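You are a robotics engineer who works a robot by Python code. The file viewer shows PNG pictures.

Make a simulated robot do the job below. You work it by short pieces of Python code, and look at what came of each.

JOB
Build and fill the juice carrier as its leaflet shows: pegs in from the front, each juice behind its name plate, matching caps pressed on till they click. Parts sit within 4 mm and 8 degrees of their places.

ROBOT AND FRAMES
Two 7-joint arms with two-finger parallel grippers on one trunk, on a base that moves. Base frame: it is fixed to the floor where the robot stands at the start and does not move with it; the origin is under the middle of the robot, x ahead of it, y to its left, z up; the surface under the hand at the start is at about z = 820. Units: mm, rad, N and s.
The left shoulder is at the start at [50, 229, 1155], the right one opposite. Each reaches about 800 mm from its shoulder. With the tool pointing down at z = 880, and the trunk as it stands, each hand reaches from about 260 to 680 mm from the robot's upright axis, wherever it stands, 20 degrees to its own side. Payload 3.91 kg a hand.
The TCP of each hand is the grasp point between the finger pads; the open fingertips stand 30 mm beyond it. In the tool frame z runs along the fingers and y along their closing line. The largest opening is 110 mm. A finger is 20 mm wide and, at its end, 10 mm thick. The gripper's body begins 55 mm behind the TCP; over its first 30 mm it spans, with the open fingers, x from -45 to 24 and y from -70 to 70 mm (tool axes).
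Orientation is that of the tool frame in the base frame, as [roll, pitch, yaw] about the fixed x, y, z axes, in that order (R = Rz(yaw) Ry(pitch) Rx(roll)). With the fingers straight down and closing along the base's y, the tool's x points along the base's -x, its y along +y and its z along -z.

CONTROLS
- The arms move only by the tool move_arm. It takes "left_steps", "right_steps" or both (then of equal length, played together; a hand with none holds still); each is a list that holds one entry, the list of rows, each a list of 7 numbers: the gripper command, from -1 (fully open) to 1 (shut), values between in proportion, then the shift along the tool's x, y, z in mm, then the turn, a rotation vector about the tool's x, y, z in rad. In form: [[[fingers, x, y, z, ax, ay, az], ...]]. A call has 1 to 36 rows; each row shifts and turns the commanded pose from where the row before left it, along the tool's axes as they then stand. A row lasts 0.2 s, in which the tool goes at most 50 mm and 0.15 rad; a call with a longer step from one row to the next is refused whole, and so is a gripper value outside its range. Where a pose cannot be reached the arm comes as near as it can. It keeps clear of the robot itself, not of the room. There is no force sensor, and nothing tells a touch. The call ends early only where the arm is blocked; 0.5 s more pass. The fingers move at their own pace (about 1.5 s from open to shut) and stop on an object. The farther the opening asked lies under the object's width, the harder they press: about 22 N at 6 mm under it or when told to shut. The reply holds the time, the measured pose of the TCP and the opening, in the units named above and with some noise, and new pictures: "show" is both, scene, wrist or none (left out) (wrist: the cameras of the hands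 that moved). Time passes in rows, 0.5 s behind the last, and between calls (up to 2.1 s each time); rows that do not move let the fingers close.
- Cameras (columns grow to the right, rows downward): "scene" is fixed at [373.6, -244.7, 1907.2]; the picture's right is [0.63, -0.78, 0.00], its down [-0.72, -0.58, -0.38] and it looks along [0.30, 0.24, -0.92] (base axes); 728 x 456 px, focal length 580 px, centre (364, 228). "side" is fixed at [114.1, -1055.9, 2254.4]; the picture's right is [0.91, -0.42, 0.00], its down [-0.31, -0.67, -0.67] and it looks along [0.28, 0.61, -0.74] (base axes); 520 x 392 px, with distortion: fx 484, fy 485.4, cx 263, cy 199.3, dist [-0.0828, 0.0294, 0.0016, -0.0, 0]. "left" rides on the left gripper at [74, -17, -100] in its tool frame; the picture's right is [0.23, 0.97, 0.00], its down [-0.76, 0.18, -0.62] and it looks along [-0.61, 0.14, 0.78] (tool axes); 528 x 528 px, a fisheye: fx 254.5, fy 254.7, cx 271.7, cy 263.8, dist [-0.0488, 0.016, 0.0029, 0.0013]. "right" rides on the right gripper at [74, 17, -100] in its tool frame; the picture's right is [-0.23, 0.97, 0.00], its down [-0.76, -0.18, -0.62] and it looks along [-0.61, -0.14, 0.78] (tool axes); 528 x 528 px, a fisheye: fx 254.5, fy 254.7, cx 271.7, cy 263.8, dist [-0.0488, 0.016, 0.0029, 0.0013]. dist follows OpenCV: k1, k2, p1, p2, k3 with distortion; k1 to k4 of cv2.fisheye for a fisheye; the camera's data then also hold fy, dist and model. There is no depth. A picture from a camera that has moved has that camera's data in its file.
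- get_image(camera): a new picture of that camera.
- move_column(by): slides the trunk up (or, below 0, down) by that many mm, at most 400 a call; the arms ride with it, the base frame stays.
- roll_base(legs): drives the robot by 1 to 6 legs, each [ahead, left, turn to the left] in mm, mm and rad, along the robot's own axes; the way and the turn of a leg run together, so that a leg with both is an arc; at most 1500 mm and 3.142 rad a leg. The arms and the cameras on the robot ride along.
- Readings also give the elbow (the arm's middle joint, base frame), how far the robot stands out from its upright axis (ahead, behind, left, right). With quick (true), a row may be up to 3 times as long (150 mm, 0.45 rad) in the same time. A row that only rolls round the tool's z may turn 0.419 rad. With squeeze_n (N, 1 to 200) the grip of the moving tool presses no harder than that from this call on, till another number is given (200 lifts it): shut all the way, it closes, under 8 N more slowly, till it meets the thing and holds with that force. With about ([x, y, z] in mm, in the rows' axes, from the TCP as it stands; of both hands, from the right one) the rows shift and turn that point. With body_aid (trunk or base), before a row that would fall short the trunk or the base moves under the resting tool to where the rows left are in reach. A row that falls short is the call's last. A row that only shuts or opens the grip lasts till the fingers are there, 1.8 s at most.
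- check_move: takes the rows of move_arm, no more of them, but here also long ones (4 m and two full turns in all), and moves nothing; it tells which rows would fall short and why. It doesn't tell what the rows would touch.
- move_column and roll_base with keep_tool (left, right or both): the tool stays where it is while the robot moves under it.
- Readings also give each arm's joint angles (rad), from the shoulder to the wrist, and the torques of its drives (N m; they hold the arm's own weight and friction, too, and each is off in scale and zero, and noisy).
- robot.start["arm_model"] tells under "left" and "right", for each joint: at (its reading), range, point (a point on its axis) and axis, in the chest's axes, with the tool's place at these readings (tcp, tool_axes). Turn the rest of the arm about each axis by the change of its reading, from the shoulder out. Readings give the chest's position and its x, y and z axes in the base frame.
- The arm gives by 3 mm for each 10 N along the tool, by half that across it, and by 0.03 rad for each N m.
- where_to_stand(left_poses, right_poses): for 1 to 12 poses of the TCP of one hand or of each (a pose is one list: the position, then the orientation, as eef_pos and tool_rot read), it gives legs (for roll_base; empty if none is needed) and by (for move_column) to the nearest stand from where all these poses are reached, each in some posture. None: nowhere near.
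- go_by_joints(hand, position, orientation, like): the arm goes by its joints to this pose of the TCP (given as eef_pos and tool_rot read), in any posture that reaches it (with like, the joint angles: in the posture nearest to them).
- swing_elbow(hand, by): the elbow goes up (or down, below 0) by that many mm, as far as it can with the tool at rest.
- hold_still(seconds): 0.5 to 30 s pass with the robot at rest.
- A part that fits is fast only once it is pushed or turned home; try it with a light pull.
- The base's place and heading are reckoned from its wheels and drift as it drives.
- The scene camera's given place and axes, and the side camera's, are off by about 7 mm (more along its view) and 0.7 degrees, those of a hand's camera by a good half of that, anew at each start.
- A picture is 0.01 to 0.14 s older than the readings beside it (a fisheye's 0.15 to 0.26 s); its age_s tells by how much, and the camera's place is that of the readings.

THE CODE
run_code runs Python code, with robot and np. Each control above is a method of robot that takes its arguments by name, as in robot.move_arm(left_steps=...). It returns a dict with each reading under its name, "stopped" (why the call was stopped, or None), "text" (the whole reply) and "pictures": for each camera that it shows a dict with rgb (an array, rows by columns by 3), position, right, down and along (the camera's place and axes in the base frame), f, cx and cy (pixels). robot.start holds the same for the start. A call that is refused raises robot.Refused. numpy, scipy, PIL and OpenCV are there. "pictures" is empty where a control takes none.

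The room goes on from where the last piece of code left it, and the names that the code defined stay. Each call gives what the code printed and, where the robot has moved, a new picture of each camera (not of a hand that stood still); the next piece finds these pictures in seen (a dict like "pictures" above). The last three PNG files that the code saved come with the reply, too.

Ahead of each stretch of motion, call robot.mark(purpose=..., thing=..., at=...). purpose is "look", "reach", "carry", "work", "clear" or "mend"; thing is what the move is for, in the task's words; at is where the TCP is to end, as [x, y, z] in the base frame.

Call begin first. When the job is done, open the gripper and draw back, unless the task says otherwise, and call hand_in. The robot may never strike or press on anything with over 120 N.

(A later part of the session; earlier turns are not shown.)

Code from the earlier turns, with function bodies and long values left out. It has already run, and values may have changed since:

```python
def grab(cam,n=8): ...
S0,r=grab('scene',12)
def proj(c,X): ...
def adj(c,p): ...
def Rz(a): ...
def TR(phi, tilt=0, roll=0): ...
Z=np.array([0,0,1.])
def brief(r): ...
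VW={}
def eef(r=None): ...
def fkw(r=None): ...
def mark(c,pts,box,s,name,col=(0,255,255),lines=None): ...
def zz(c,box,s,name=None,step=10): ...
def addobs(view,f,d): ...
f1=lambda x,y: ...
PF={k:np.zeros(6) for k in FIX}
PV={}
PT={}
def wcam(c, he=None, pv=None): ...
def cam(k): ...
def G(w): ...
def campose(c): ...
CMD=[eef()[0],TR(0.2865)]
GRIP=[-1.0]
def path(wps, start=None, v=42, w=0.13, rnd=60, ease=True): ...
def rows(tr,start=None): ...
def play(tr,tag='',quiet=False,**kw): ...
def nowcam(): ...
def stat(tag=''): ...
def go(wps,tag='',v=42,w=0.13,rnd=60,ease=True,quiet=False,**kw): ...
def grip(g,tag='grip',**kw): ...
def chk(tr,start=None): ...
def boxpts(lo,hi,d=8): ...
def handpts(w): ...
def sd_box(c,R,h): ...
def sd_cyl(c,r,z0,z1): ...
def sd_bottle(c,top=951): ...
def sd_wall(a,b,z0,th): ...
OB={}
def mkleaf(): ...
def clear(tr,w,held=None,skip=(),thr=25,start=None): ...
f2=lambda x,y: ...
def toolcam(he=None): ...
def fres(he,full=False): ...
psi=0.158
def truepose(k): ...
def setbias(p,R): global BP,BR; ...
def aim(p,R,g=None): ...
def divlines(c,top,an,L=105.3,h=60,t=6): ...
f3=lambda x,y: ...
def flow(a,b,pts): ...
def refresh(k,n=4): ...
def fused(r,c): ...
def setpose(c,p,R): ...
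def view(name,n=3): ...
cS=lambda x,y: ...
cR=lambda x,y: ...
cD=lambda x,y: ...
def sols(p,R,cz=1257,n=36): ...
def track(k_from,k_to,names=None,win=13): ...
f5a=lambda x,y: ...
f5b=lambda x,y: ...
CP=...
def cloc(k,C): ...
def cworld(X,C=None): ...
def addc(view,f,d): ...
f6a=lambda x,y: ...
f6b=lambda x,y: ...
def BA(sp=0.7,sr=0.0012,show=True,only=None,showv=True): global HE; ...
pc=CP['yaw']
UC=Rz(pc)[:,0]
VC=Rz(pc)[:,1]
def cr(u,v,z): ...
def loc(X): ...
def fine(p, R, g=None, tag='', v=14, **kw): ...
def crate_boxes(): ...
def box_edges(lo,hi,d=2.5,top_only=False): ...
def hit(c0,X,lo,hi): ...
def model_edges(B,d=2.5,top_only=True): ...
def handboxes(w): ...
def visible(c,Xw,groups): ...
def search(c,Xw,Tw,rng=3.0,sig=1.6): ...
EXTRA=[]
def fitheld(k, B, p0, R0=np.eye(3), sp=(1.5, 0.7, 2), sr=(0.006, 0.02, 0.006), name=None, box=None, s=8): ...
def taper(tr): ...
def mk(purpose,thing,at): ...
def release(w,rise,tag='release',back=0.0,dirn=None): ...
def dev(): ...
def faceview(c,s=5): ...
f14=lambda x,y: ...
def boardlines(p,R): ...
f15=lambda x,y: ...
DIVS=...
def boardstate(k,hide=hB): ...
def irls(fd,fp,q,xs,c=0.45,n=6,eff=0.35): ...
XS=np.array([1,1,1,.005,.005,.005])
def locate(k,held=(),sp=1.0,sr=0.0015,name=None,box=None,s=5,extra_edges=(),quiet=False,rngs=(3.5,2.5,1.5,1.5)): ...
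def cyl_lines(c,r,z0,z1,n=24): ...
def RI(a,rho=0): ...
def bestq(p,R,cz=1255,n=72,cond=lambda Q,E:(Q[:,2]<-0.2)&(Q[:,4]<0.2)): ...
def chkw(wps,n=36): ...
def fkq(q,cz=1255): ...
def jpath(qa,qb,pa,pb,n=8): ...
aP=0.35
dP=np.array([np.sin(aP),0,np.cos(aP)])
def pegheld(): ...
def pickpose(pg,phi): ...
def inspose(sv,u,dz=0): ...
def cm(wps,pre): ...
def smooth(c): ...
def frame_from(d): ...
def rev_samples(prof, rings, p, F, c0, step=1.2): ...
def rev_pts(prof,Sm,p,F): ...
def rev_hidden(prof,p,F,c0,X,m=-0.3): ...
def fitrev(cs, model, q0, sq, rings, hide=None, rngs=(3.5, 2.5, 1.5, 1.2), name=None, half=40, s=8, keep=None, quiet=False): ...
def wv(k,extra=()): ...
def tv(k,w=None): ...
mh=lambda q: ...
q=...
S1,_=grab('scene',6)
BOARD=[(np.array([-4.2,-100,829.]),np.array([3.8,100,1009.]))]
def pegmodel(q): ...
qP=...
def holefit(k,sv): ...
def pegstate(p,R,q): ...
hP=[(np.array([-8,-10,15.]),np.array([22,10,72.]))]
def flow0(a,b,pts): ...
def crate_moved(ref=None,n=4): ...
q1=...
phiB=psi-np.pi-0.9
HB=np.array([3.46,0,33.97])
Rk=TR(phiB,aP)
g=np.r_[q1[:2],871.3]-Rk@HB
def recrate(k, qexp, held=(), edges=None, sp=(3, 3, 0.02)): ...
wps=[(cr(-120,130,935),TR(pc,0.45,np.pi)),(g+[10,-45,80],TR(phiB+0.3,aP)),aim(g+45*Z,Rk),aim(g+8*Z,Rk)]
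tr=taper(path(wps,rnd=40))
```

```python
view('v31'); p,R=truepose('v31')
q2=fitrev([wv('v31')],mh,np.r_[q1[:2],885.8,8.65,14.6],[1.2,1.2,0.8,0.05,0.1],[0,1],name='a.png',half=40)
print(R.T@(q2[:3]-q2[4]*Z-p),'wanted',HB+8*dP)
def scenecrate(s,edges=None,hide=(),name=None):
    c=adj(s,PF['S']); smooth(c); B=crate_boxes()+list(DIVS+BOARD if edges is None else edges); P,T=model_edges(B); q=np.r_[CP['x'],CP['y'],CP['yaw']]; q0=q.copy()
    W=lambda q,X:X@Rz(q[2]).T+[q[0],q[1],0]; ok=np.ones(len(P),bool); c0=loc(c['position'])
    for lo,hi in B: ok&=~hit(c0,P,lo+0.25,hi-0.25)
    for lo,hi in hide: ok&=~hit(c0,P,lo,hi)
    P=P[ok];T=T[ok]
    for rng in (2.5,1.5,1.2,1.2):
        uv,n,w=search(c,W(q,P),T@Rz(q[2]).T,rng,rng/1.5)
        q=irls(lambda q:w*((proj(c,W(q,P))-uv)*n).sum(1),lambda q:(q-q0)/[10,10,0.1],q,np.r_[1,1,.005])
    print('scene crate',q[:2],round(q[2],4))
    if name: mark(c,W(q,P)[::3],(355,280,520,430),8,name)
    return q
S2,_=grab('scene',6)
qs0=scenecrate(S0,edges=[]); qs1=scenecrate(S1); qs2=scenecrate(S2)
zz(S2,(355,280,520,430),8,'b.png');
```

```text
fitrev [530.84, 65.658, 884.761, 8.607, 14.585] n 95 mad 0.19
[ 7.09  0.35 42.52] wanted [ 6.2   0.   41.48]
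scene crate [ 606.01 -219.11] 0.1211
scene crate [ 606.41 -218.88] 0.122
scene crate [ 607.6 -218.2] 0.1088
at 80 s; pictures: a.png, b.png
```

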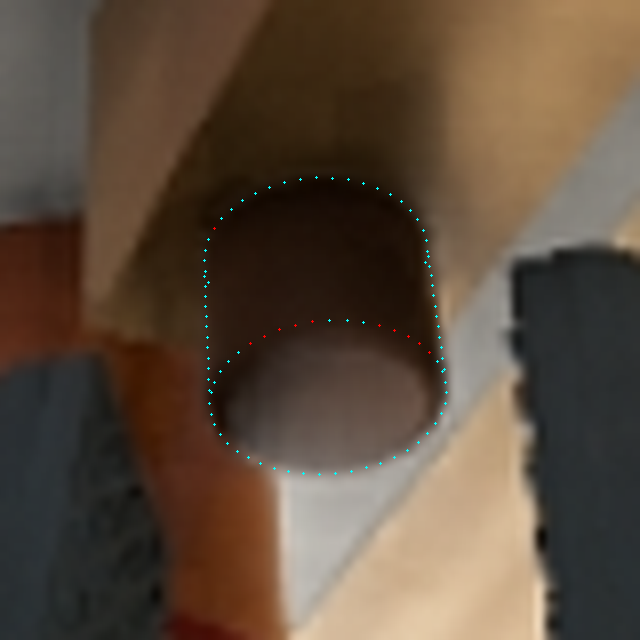

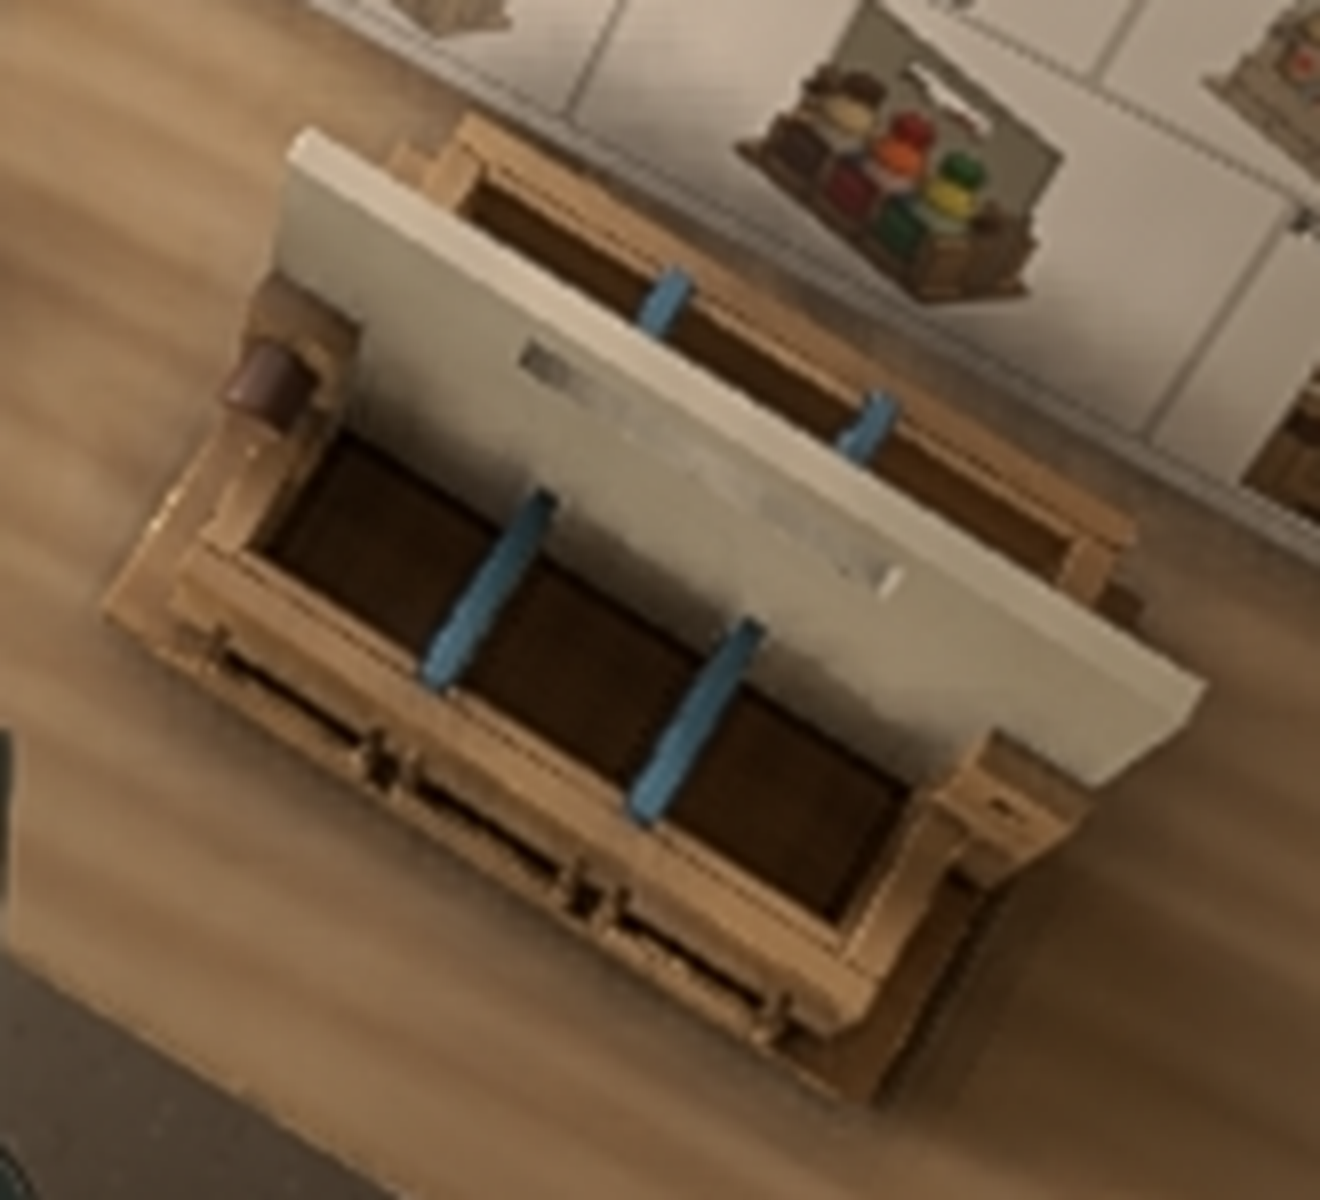

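```python
def setcrate(x,y,yaw):
    global pc,UC,VC
    CP.update(x=float(x),y=float(y),yaw=float(yaw)); pc=CP['yaw']; UC=Rz(pc)[:,0]; VC=Rz(pc)[:,1]
    OB['crate']=sd_box(cr(0,0,850),Rz(pc),np.array([62,87,29])); OB['board']=sd_box(cr(0,0,919),Rz(pc),np.array([4,100,90.]))
    OB['postL']=sd_box(cr(-6,88,875),Rz(pc),np.array([24,12,50])); OB['postR']=sd_box(cr(0,-88,875),Rz(pc),np.array([15,12,50]))
setcrate(607.5,-218.1,0.1095)
dlt=np.array([3.3,0.6,7.8]); tgt=CMD[0]+R@dlt
play([(CMD[0]+R@dlt*0.8,CMD[1],GRIP[0]),(tgt,CMD[1],GRIP[0]),(tgt,CMD[1],GRIP[0]),(tgt,CMD[1],1.0)],'grip peg')
HB=np.array([3.0,-0.1,33.3])
for via in [(-135,130,950,0.45),(-150,60,945,0.6),(-160,20,945,0.7)]:
    wps=[(CMD[0]+72*Z,CMD[1]),(cr(*via[:3]),TR(pc,via[3],np.pi)),inspose(-1,-115,8),inspose(-1,-66,2.8)]
    tr=taper(path(wps,rnd=30)); clear(tr,17,pegheld(),thr=25); chk(tr)
```

```text
grip peg t=80.7 cmd [536.47  57.45 904.24] read-cmd [0.73 0.65 0.06] [ 0.18 -0.09 -0.01] cam-cmd [0.39 2.23 0.98] [ 0.11 -0.11 -0.09] w 16.5
    q [-0.14  1.02 -0.15  2.06 -1.83  1.6   1.52] tau [5.14 6.96 3.96 3.4  0.46 0.09 0.03] elbow [358.4, -185.0, 1089.3] chest z 1254.5
rows 21 near: {'fing/or1top': (16.5, 0), 'fing/pegs': (15.1, 0), 'held/pegs': (-12.2, 0), 'held/table': (23.4, 0), 'held/postR': (16.0, 20), 'fing/crate': (23.1, 20)}
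check: every row is in reach
rows 21 near: {'fing/or1top': (16.5, 0), 'fing/pegs': (14.9, 0), 'held/pegs': (-12.2, 0), 'held/table': (23.2, 0), 'held/postR': (16.0, 20), 'fing/crate': (23.1, 20)}
check: every row is in reach
rows 21 near: {'fing/or1top': (16.5, 0), 'fing/pegs': (14.8, 0), 'held/pegs': (-12.2, 0), 'held/table': (23.1, 0), 'held/postR': (16.0, 20), 'fing/crate': (23.1, 20)}
check: every row is in reach
at 81 s; pictures: scene, right, side
```

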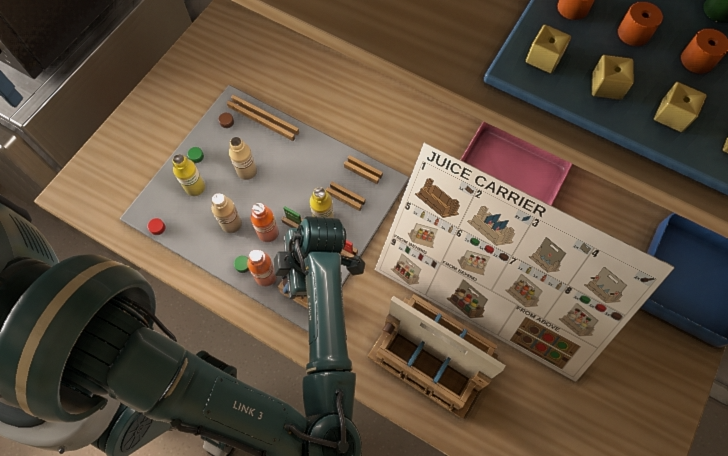

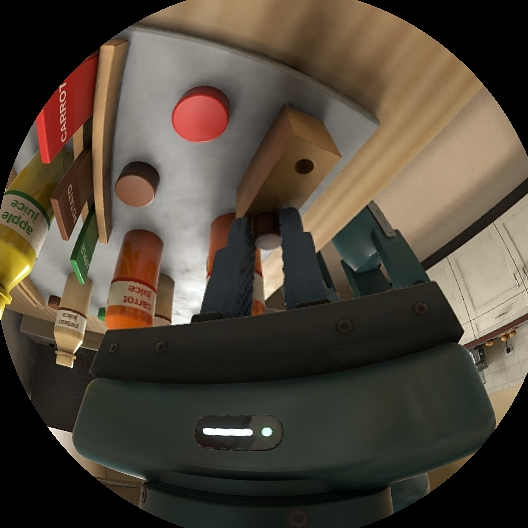

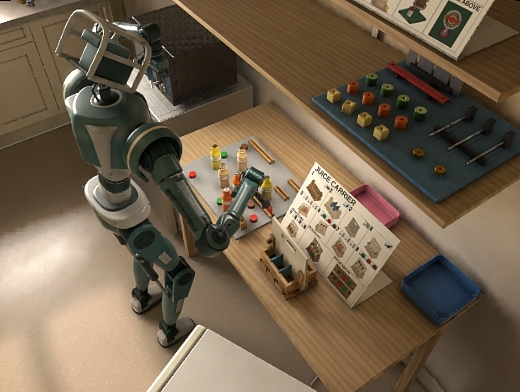

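```python
mk('carry','second peg',inspose(-1,-14.2)[0])
wps=[(CMD[0]+72*Z,CMD[1]),(cr(-145,70,945),TR(pc,0.6,np.pi)),inspose(-1,-105,8),inspose(-1,-62,2.8)]
wps[-1]=(wps[-1][0]-1.4*VC,wps[-1][1])
tr=taper(path(wps,rnd=30)); clear(tr,17,pegheld(),thr=25); chk(tr)
play(tr,'before right post')
view('v32'); p,R=locate('v32',hP,extra_edges=DIVS+BOARD,name='b.png',box=(20,0,330,310),s=4.5)
qP2=fitrev([tv('v32')],pegmodel,np.r_[HB,0,0,qP[5:]],[0.8,0.5,0.8,0.012,0.012,0.1,0.3,0.2],[0,1,4],name='a.png',half=45,s=10)
hR=holefit('v32',-1); pegstate(p,R,qP2);
```

```text
rows 21 near: {'fing/or1top': (16.5, 0), 'fing/pegs': (14.8, 0), 'held/pegs': (-12.2, 0), 'held/table': (23.1, 0), 'held/postR': (12.0, 20), 'fing/crate': (21.4, 20), 'held/board': (23.0, 20)}
check: every row is in reach
before right post t=85.2 cmd [ 523.57 -317.68  918.72] read-cmd [0.13 0.38 0.68] [-0.1   0.27 -0.16] cam-cmd [ 0.36  1.94 -1.03] [ 0.03  0.12 -0.07] w 16.0
    q [-0.54  0.33  1.28  1.41 -1.36  1.1  -1.39] tau [-4.49  8.8   3.49  4.86  0.82 -0.17  0.02] elbow [181.7, -82.5, 1005.0] chest z 1254.1
locate v32 n 685 mad 0.43 corr [-1.7   0.43 -2.56] [0.06 0.04 0.08] tool in crate [-95.56 -88.06 916.09]
fitrev [2.404, -0.377, 33.142, 0.001, -0.01, 3.629, 35.38, 2.281] n 94 mad 0.23
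fitrev [-87.7, 907.095, 4.676] n 24 mad 0.09
head [-63.64 -87.69 906.84] tip [-28.26 -88.02 906.72]
at 85 s; pictures: scene, right, side, b.png, a.png
```

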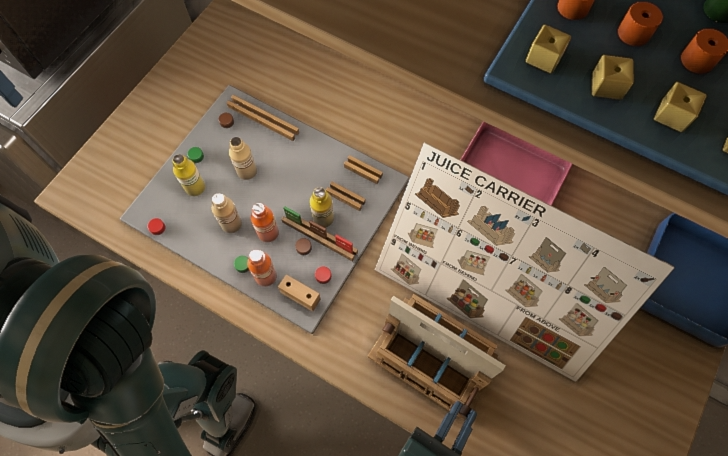

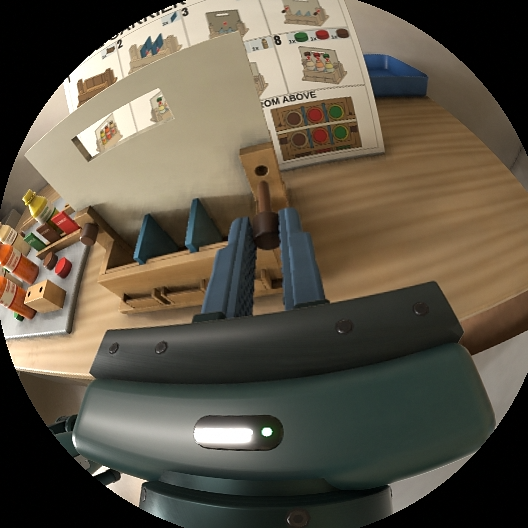

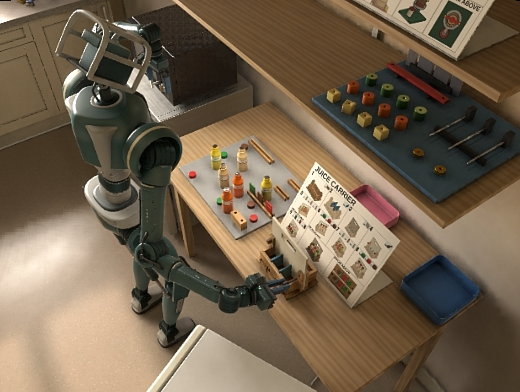

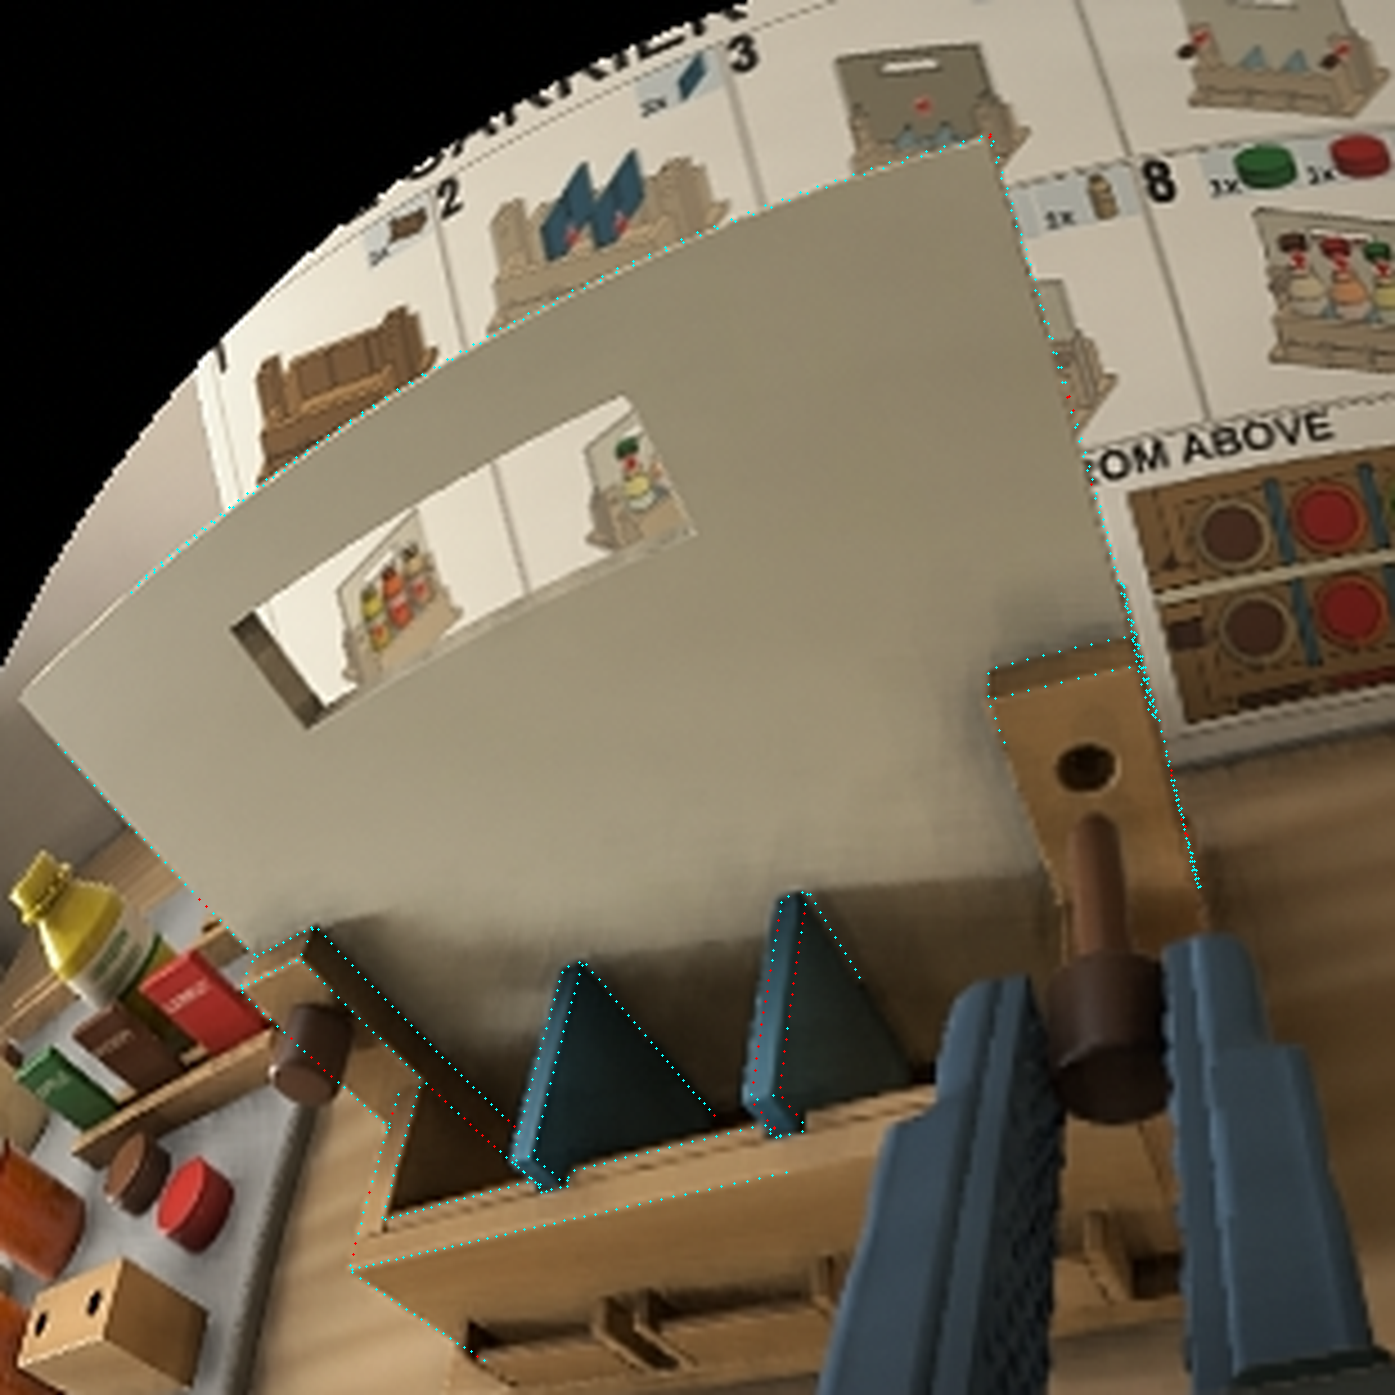

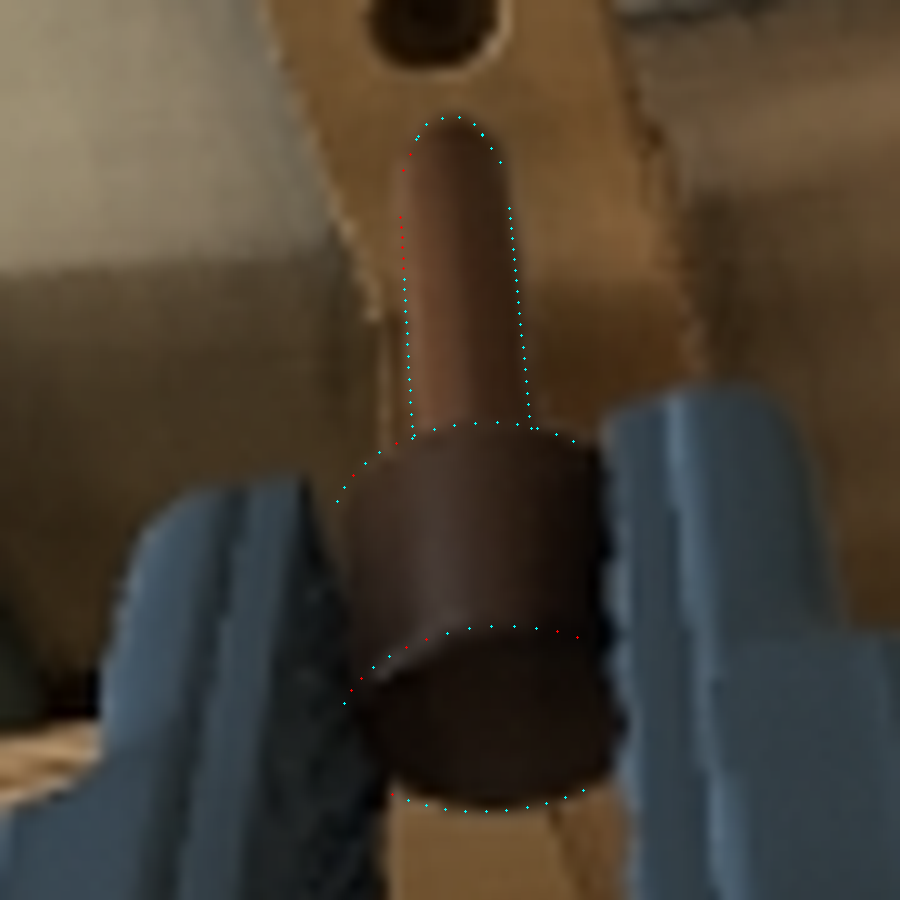

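```python
mk('work','second peg',inspose(-1,-14.2)[0])
p1=CMD[0]+0.1*VC+0.3*Z
play([(p1+t*UC,CMD[1],1) for t in (4,9,13,17,21,25,29,32,33)],'peg in')
view('v33'); p,R=locate('v33',hP,extra_edges=DIVS+BOARD); pegstate(p,R,qP2)
S3,_=grab('scene',4); scenecrate(S3); zz(VW['v33'],(225,130,305,260),8,'b.png');
```

```text
peg in t=87.4 cmd [ 556.36 -313.98  919.02] read-cmd [-0.06  1.38  0.98] [-0.1   0.27 -0.16] cam-cmd [-0.97  2.46 -0.56] [-0.06  0.29  0.01] w 16.0
    q [-0.49  0.37  1.23  1.4  -1.4   1.04 -1.36] tau [-3.17  8.62  3.45  5.34  0.8  -0.24  0.01] elbow [200.4, -90.5, 1002.6] chest z 1254.0
locate v33 n 499 mad 0.39 corr [-1.39 -0.9  -2.13] [0.   0.08 0.08] tool in crate [-63.   -88.68 916.87]
head [-31.1  -88.31 907.56] tip [  4.27 -88.63 907.36]
scene crate [ 607.6  -218.16] 0.1082
at 87 s; pictures: scene, right, side, b.png
```

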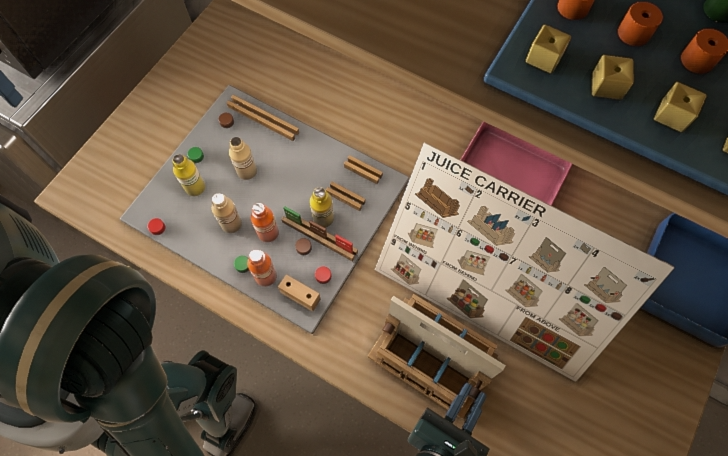

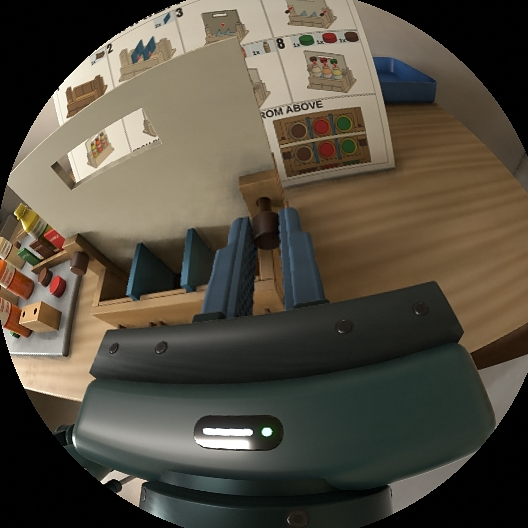

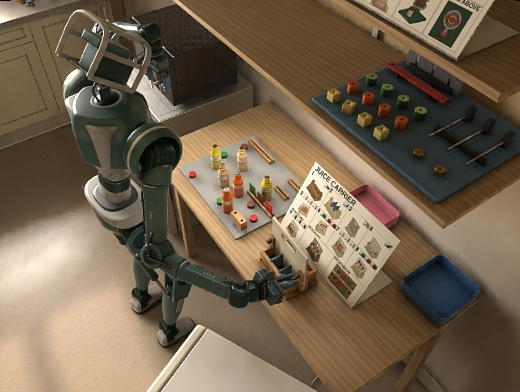

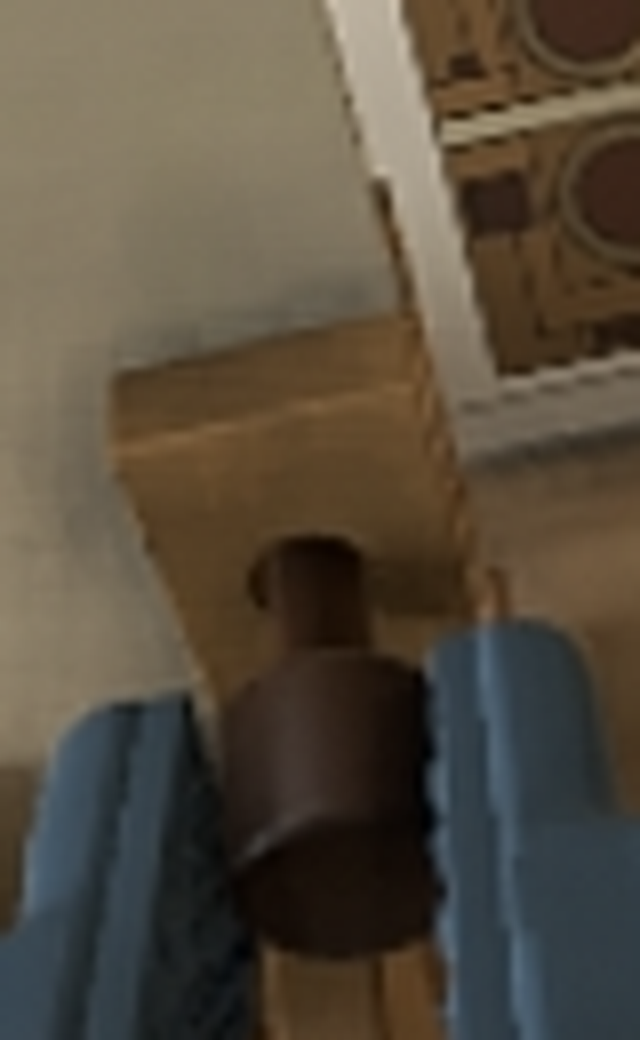

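```python
p1=CMD[0]+0.8*VC-0.2*Z
play([(p1+t*UC,CMD[1],1) for t in (2,7,12,16,18,18.6,18.6)],'peg home')
view('v34'); p,R=locate('v34',hP,extra_edges=DIVS+BOARD); pegstate(p,R,qP2)
S3,_=grab('scene',4); qs=scenecrate(S3); zz(VW['v34'],(215,150,315,270),8,'b.png'); zz(S3,(440,350,520,430),12,'a.png');
```

```text
peg home t=88.9 cmd [ 574.76 -311.15  918.82] read-cmd [-2.26  0.95 -0.02] [-0.1   0.27 -0.16] cam-cmd [-1.93  0.94 -0.27] [-0.11  0.2  -0.16] w 16.0
    q [-0.47  0.39  1.19  1.39 -1.42  1.01 -1.34] tau [-1.53  9.49  1.97  4.79  0.68  0.03  0.  ] elbow [212.1, -95.1, 1000.3] chest z 1254.5
locate v34 n 397 mad 0.42 corr [-1.26  0.23 -2.14] [0.02 0.09 0.  ] tool in crate [-46.03 -87.39 916.5 ]
head [-14.12 -87.1  907.22] tip [ 21.25 -87.53 907.06]
scene crate [ 608.74 -218.26] 0.1194
at 89 s; pictures: scene, right, side, b.png, a.png
```

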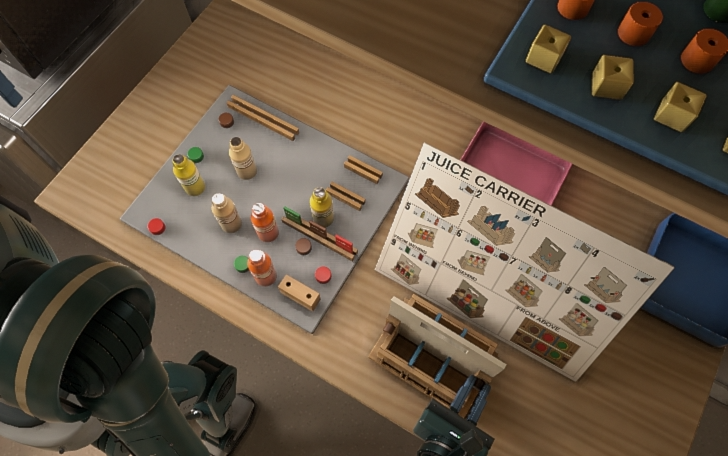

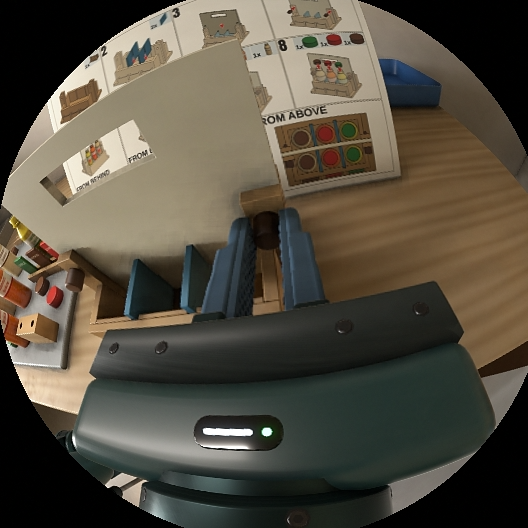

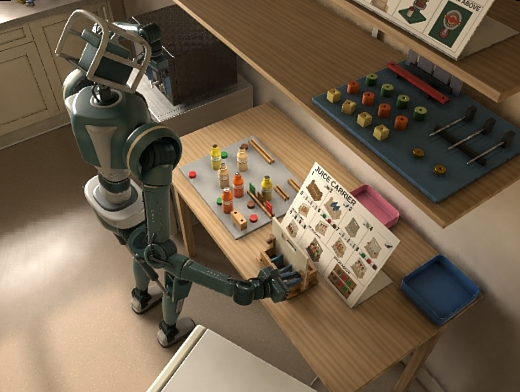

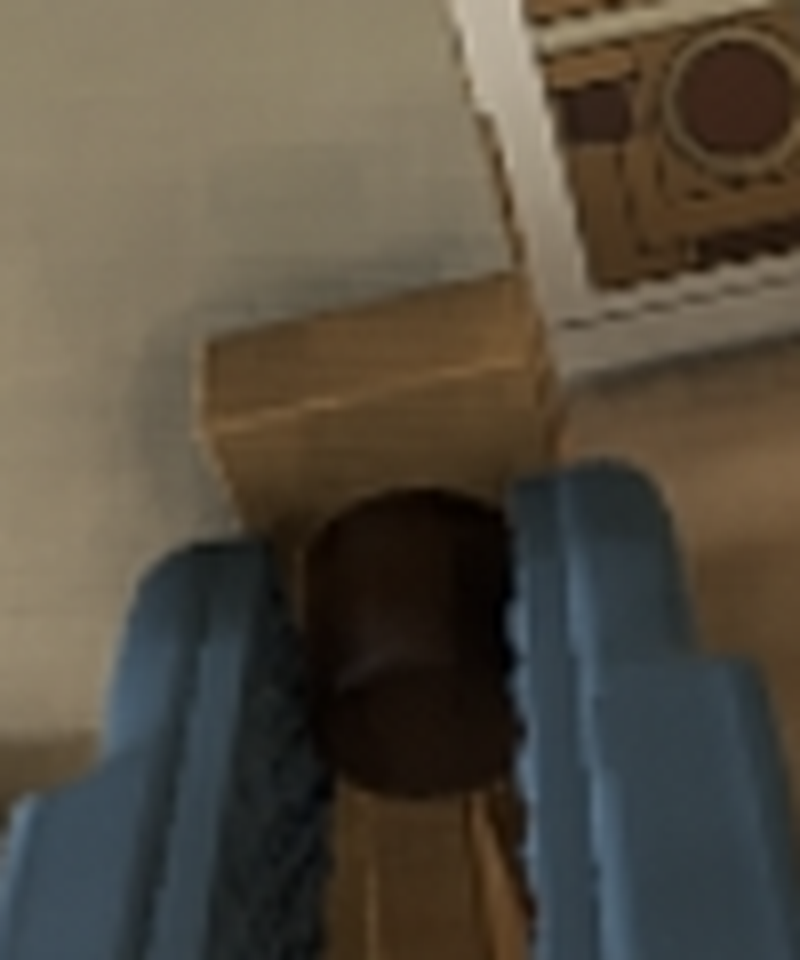

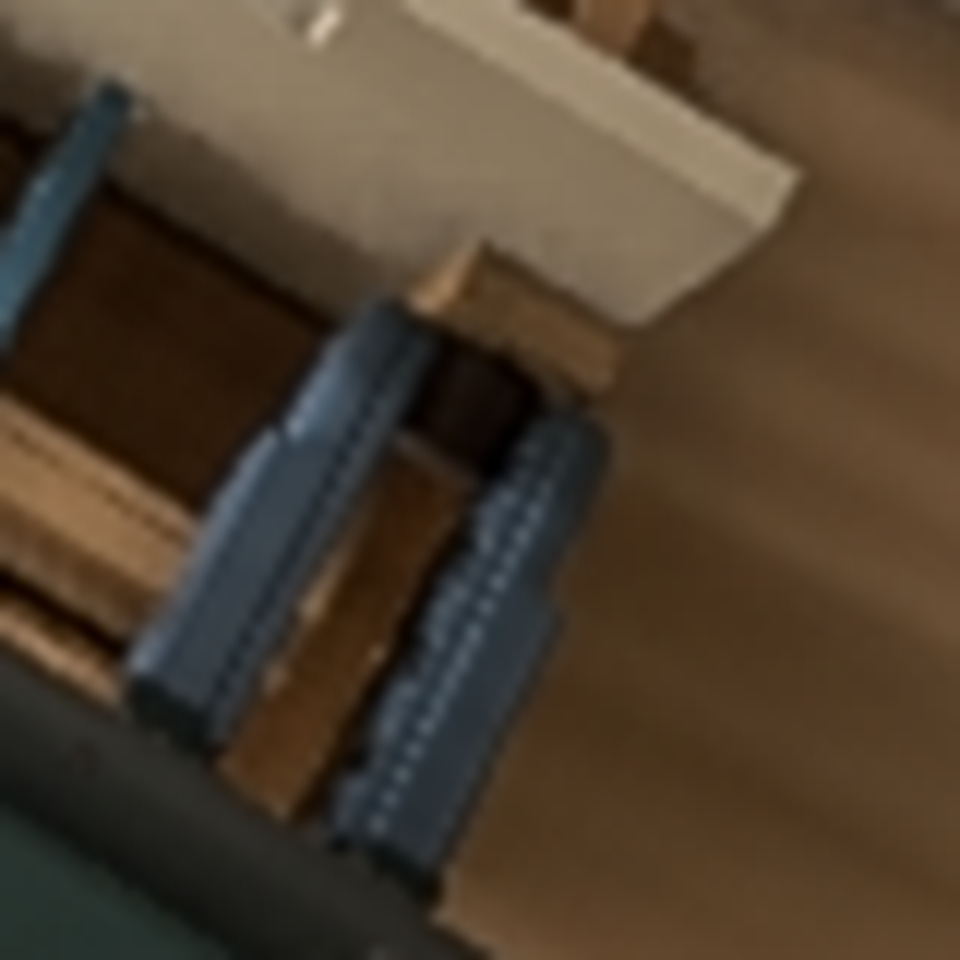

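```python
def release(w,rise,tag='release',back=0.0,dirn=None):
    d=-CMD[1][:,2] if dirn is None else np.array(dirn,float)
    p=CMD[0]+d*back; tr=[(p,CMD[1],GRIP[0])] if back else []
    tr+=[(p,CMD[1],G(w))]; n=int(np.ceil(rise/26))
    ts=np.cumsum(np.r_[0.5,np.ones(n),0.15]); ts/=ts[-1]
    return play(tr+[(p+d*rise*t,CMD[1],G(w)) for t in ts],tag,quiet=True)
mk('clear','second peg',CMD[0]-42*UC)
release(28,40,back=1.0,dirn=-UC)
def botprof(q): # q: body r, body top, neck r, neck foot, flange r, flange low, flange high, finish r low, finish r top, height
    rb,hb_,rn,hn,rf,f0,f1_,r0,r1,Ht=q
    return [(-Ht,rb-1.5),(-Ht+2,rb),(hb_,rb),(hn,rn),(f0-0.01,rn),(f0,rf),(f1_,rf),(f1_+0.01,r0),(0,r1)]
BQ=np.array([21,-42,11,-22,14.5,-16,-13,12.5,11.5,118.])
mb=lambda q:(botprof(q[3:]),np.array(q[:3]),np.eye(3))
qb=fitrev([wv(k) for k in ('v2','v4','v5','v25')],mb,np.r_[PT['yel2top'],BQ],np.r_[1,1,1.5,1,4,1.5,3,1.5,2,2,1,1,3],[1,5,6,8],name='a.png',half=85,s=4,rngs=(3,2.5,2,1.5,1.2))
```

```text
fitrev [683.26, 114.674, 948.506, 21.053, -42.209, 10.259, -20.577, 14.361, -15.051, -12.78, 12.45, 10.222, 117.748] n 1379 mad 0.20
at 91 s; pictures: scene, right, side, a.png
```

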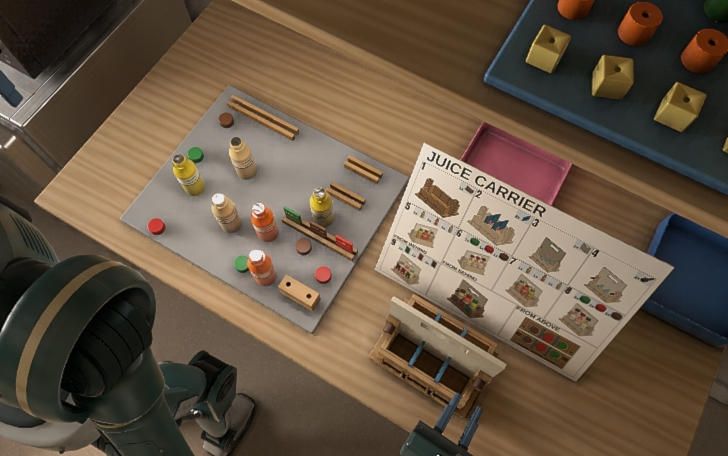

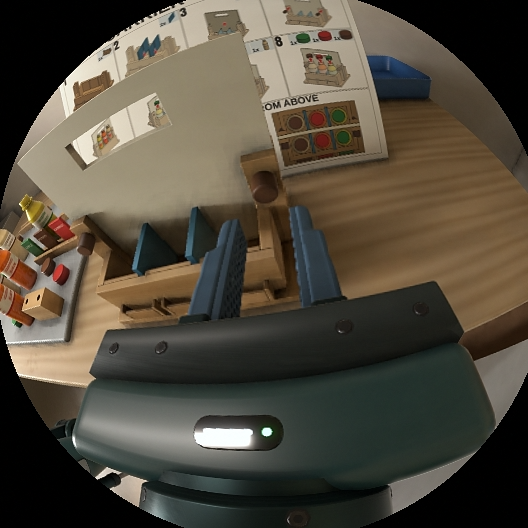

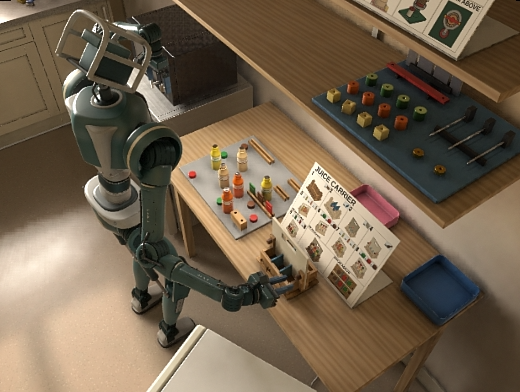

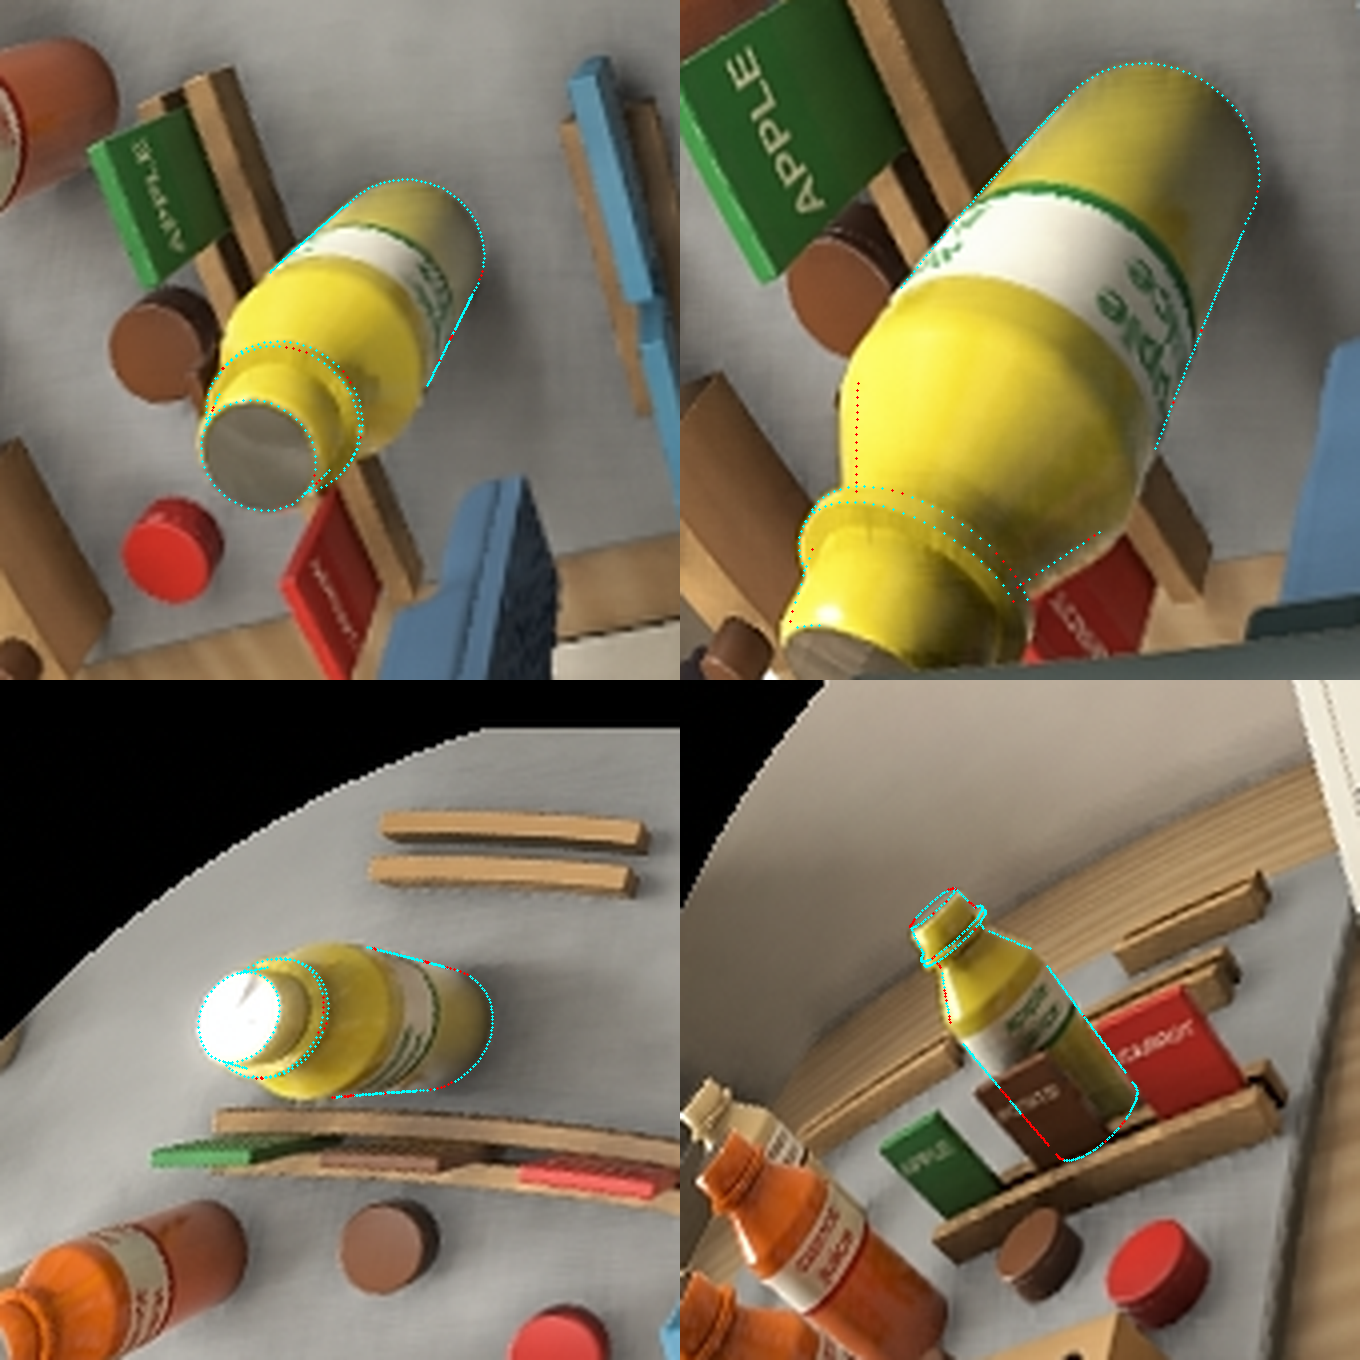

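```python
view('v35'); S4,_=grab('scene',6); qs=scenecrate(S4); setcrate(qs[0]-0.1,qs[1]+0.1,qs[2]+0.0005)
BPROF=[(-118,19.5),(-116,21),(-40,21),(-21,11.5),(-15.1,11.5),(-15.05,14.4),(-12.8,14.4),(-12.79,12),(-2,12),(0,10.3)]; BR_=[1,5,6,9]
BOT={k:PT[k].copy() for k in ('yeltop','yel2top','or1top','or2top','be1top','be2top')}
for k in BOT: BOT[k][2]=948.6
for k in ('v15','v16','v23','v31'): PV.setdefault(k,np.zeros(6))
smooth(S0)
def sv(s): smooth(s); return adj(s,PF['S']),[]
for it in range(2):
  for k in BOT:
    others=[(BPROF,BOT[j],np.eye(3)) for j in BOT if j!=k]
    cs=[wv(j) for j in ('v1','v2','v5','v15','v16') if visible(wv(j)[0],BOT[k][None]-[0,0,20],wv(j)[1])[0]]
    BOT[k]=fitrev(cs,lambda q:(BPROF,np.array(q),np.eye(3)),BOT[k],[1.5,1.5,0.7],BR_,hide=others,quiet=it==0)
CAP={k:PT[k].copy() for k in ('redcap','redcap2','greencap','greencap2','browncap','browncap2')}
mc=lambda q:([(-q[4],q[3]),(0,q[3])],np.array(q[:3]),np.eye(3))
bots=[(BPROF,BOT[j],np.eye(3)) for j in BOT]
qc=fitrev([wv(j) for j in ('v2','v5','v23','v31')],mc,np.r_[CAP['redcap2'],16,15],[1.5,1.5,2,1,2],[0,1],hide=bots,name='a.png',half=36,s=8)
```

```text
scene crate [ 608.86 -218.64] 0.1223
fitrev [569.213, 363.776, 949.067] n 1109 mad 0.19
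fitrev [683.344, 114.764, 948.922] n 1056 mad 0.18
fitrev [521.619, 120.775, 949.28] n 1107 mad 0.20
fitrev [590.577, 178.593, 948.962] n 1090 mad 0.20
fitrev [558.01, 248.986, 949.993] n 909 mad 0.17
fitrev [663.355, 307.374, 950.43] n 1086 mad 0.22
fitrev [591.048, 35.399, 846.177, 15.107, 14.387] n 565 mad 0.22
at 91 s; pictures: a.png
```

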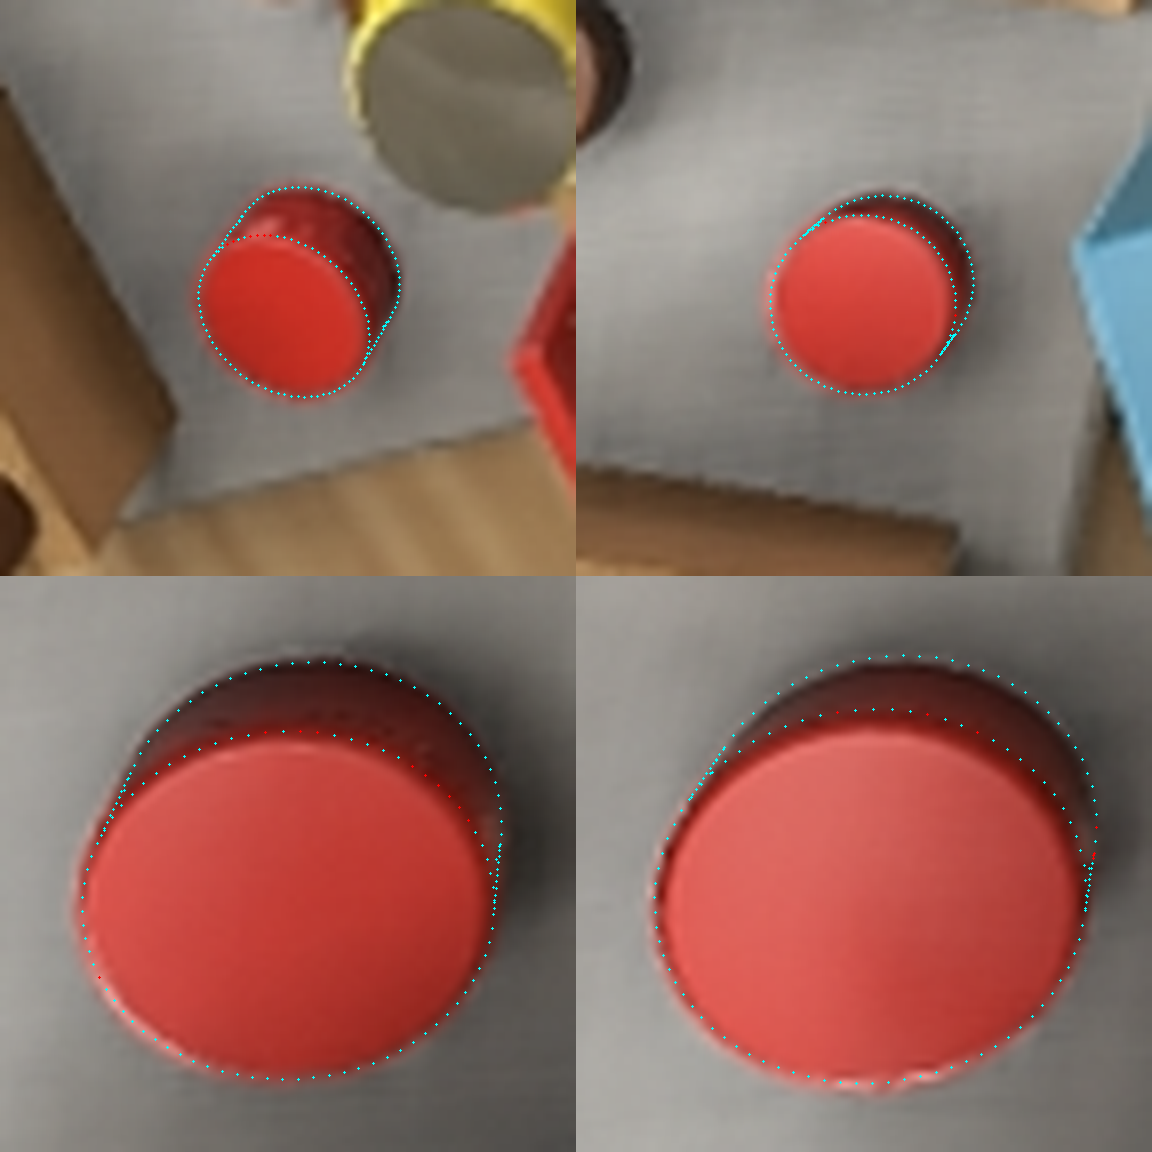

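```python
for k in BOT: OB[k]=sd_bottle(BOT[k],949.5)
OB['postR']=sd_box(cr(-6,-88,875),Rz(pc),np.array([24,12,50]))
ZB=949.3; DEP=10.5
def botgrasp(k): return np.r_[BOT[k][:2],ZB-DEP+30]
BP=np.array([-0.3,1.3,-0.3]); Rr_=TR(pc-np.pi)
g=botgrasp('yel2top')
for v1_,v2_ in [((-130,-20,1010,0.6),(-30,210,1040)),((-125,30,1000,0.5),(-20,220,1030))]:
    wps=[(cr(*v1_[:3]),TR(pc,v1_[3],np.pi)),(cr(*v2_),Rr_),aim(g+55*Z,Rr_),aim(g,Rr_)]
    tr=taper(path(wps,rnd=50)); clear(tr,40,thr=30); chk(tr)
```

```text
rows 20 near: {'fing/crate': (24.5, 0), 'fing/postR': (27.5, 0), 'fing/yel2top': (4.7, 19)}
check: every row is in reach
rows 20 near: {'fing/crate': (23.2, 0), 'fing/postR': (26.7, 0), 'fing/yel2top': (4.7, 19)}
check: every row is in reach
at 91 s; pictures: scene, side
```

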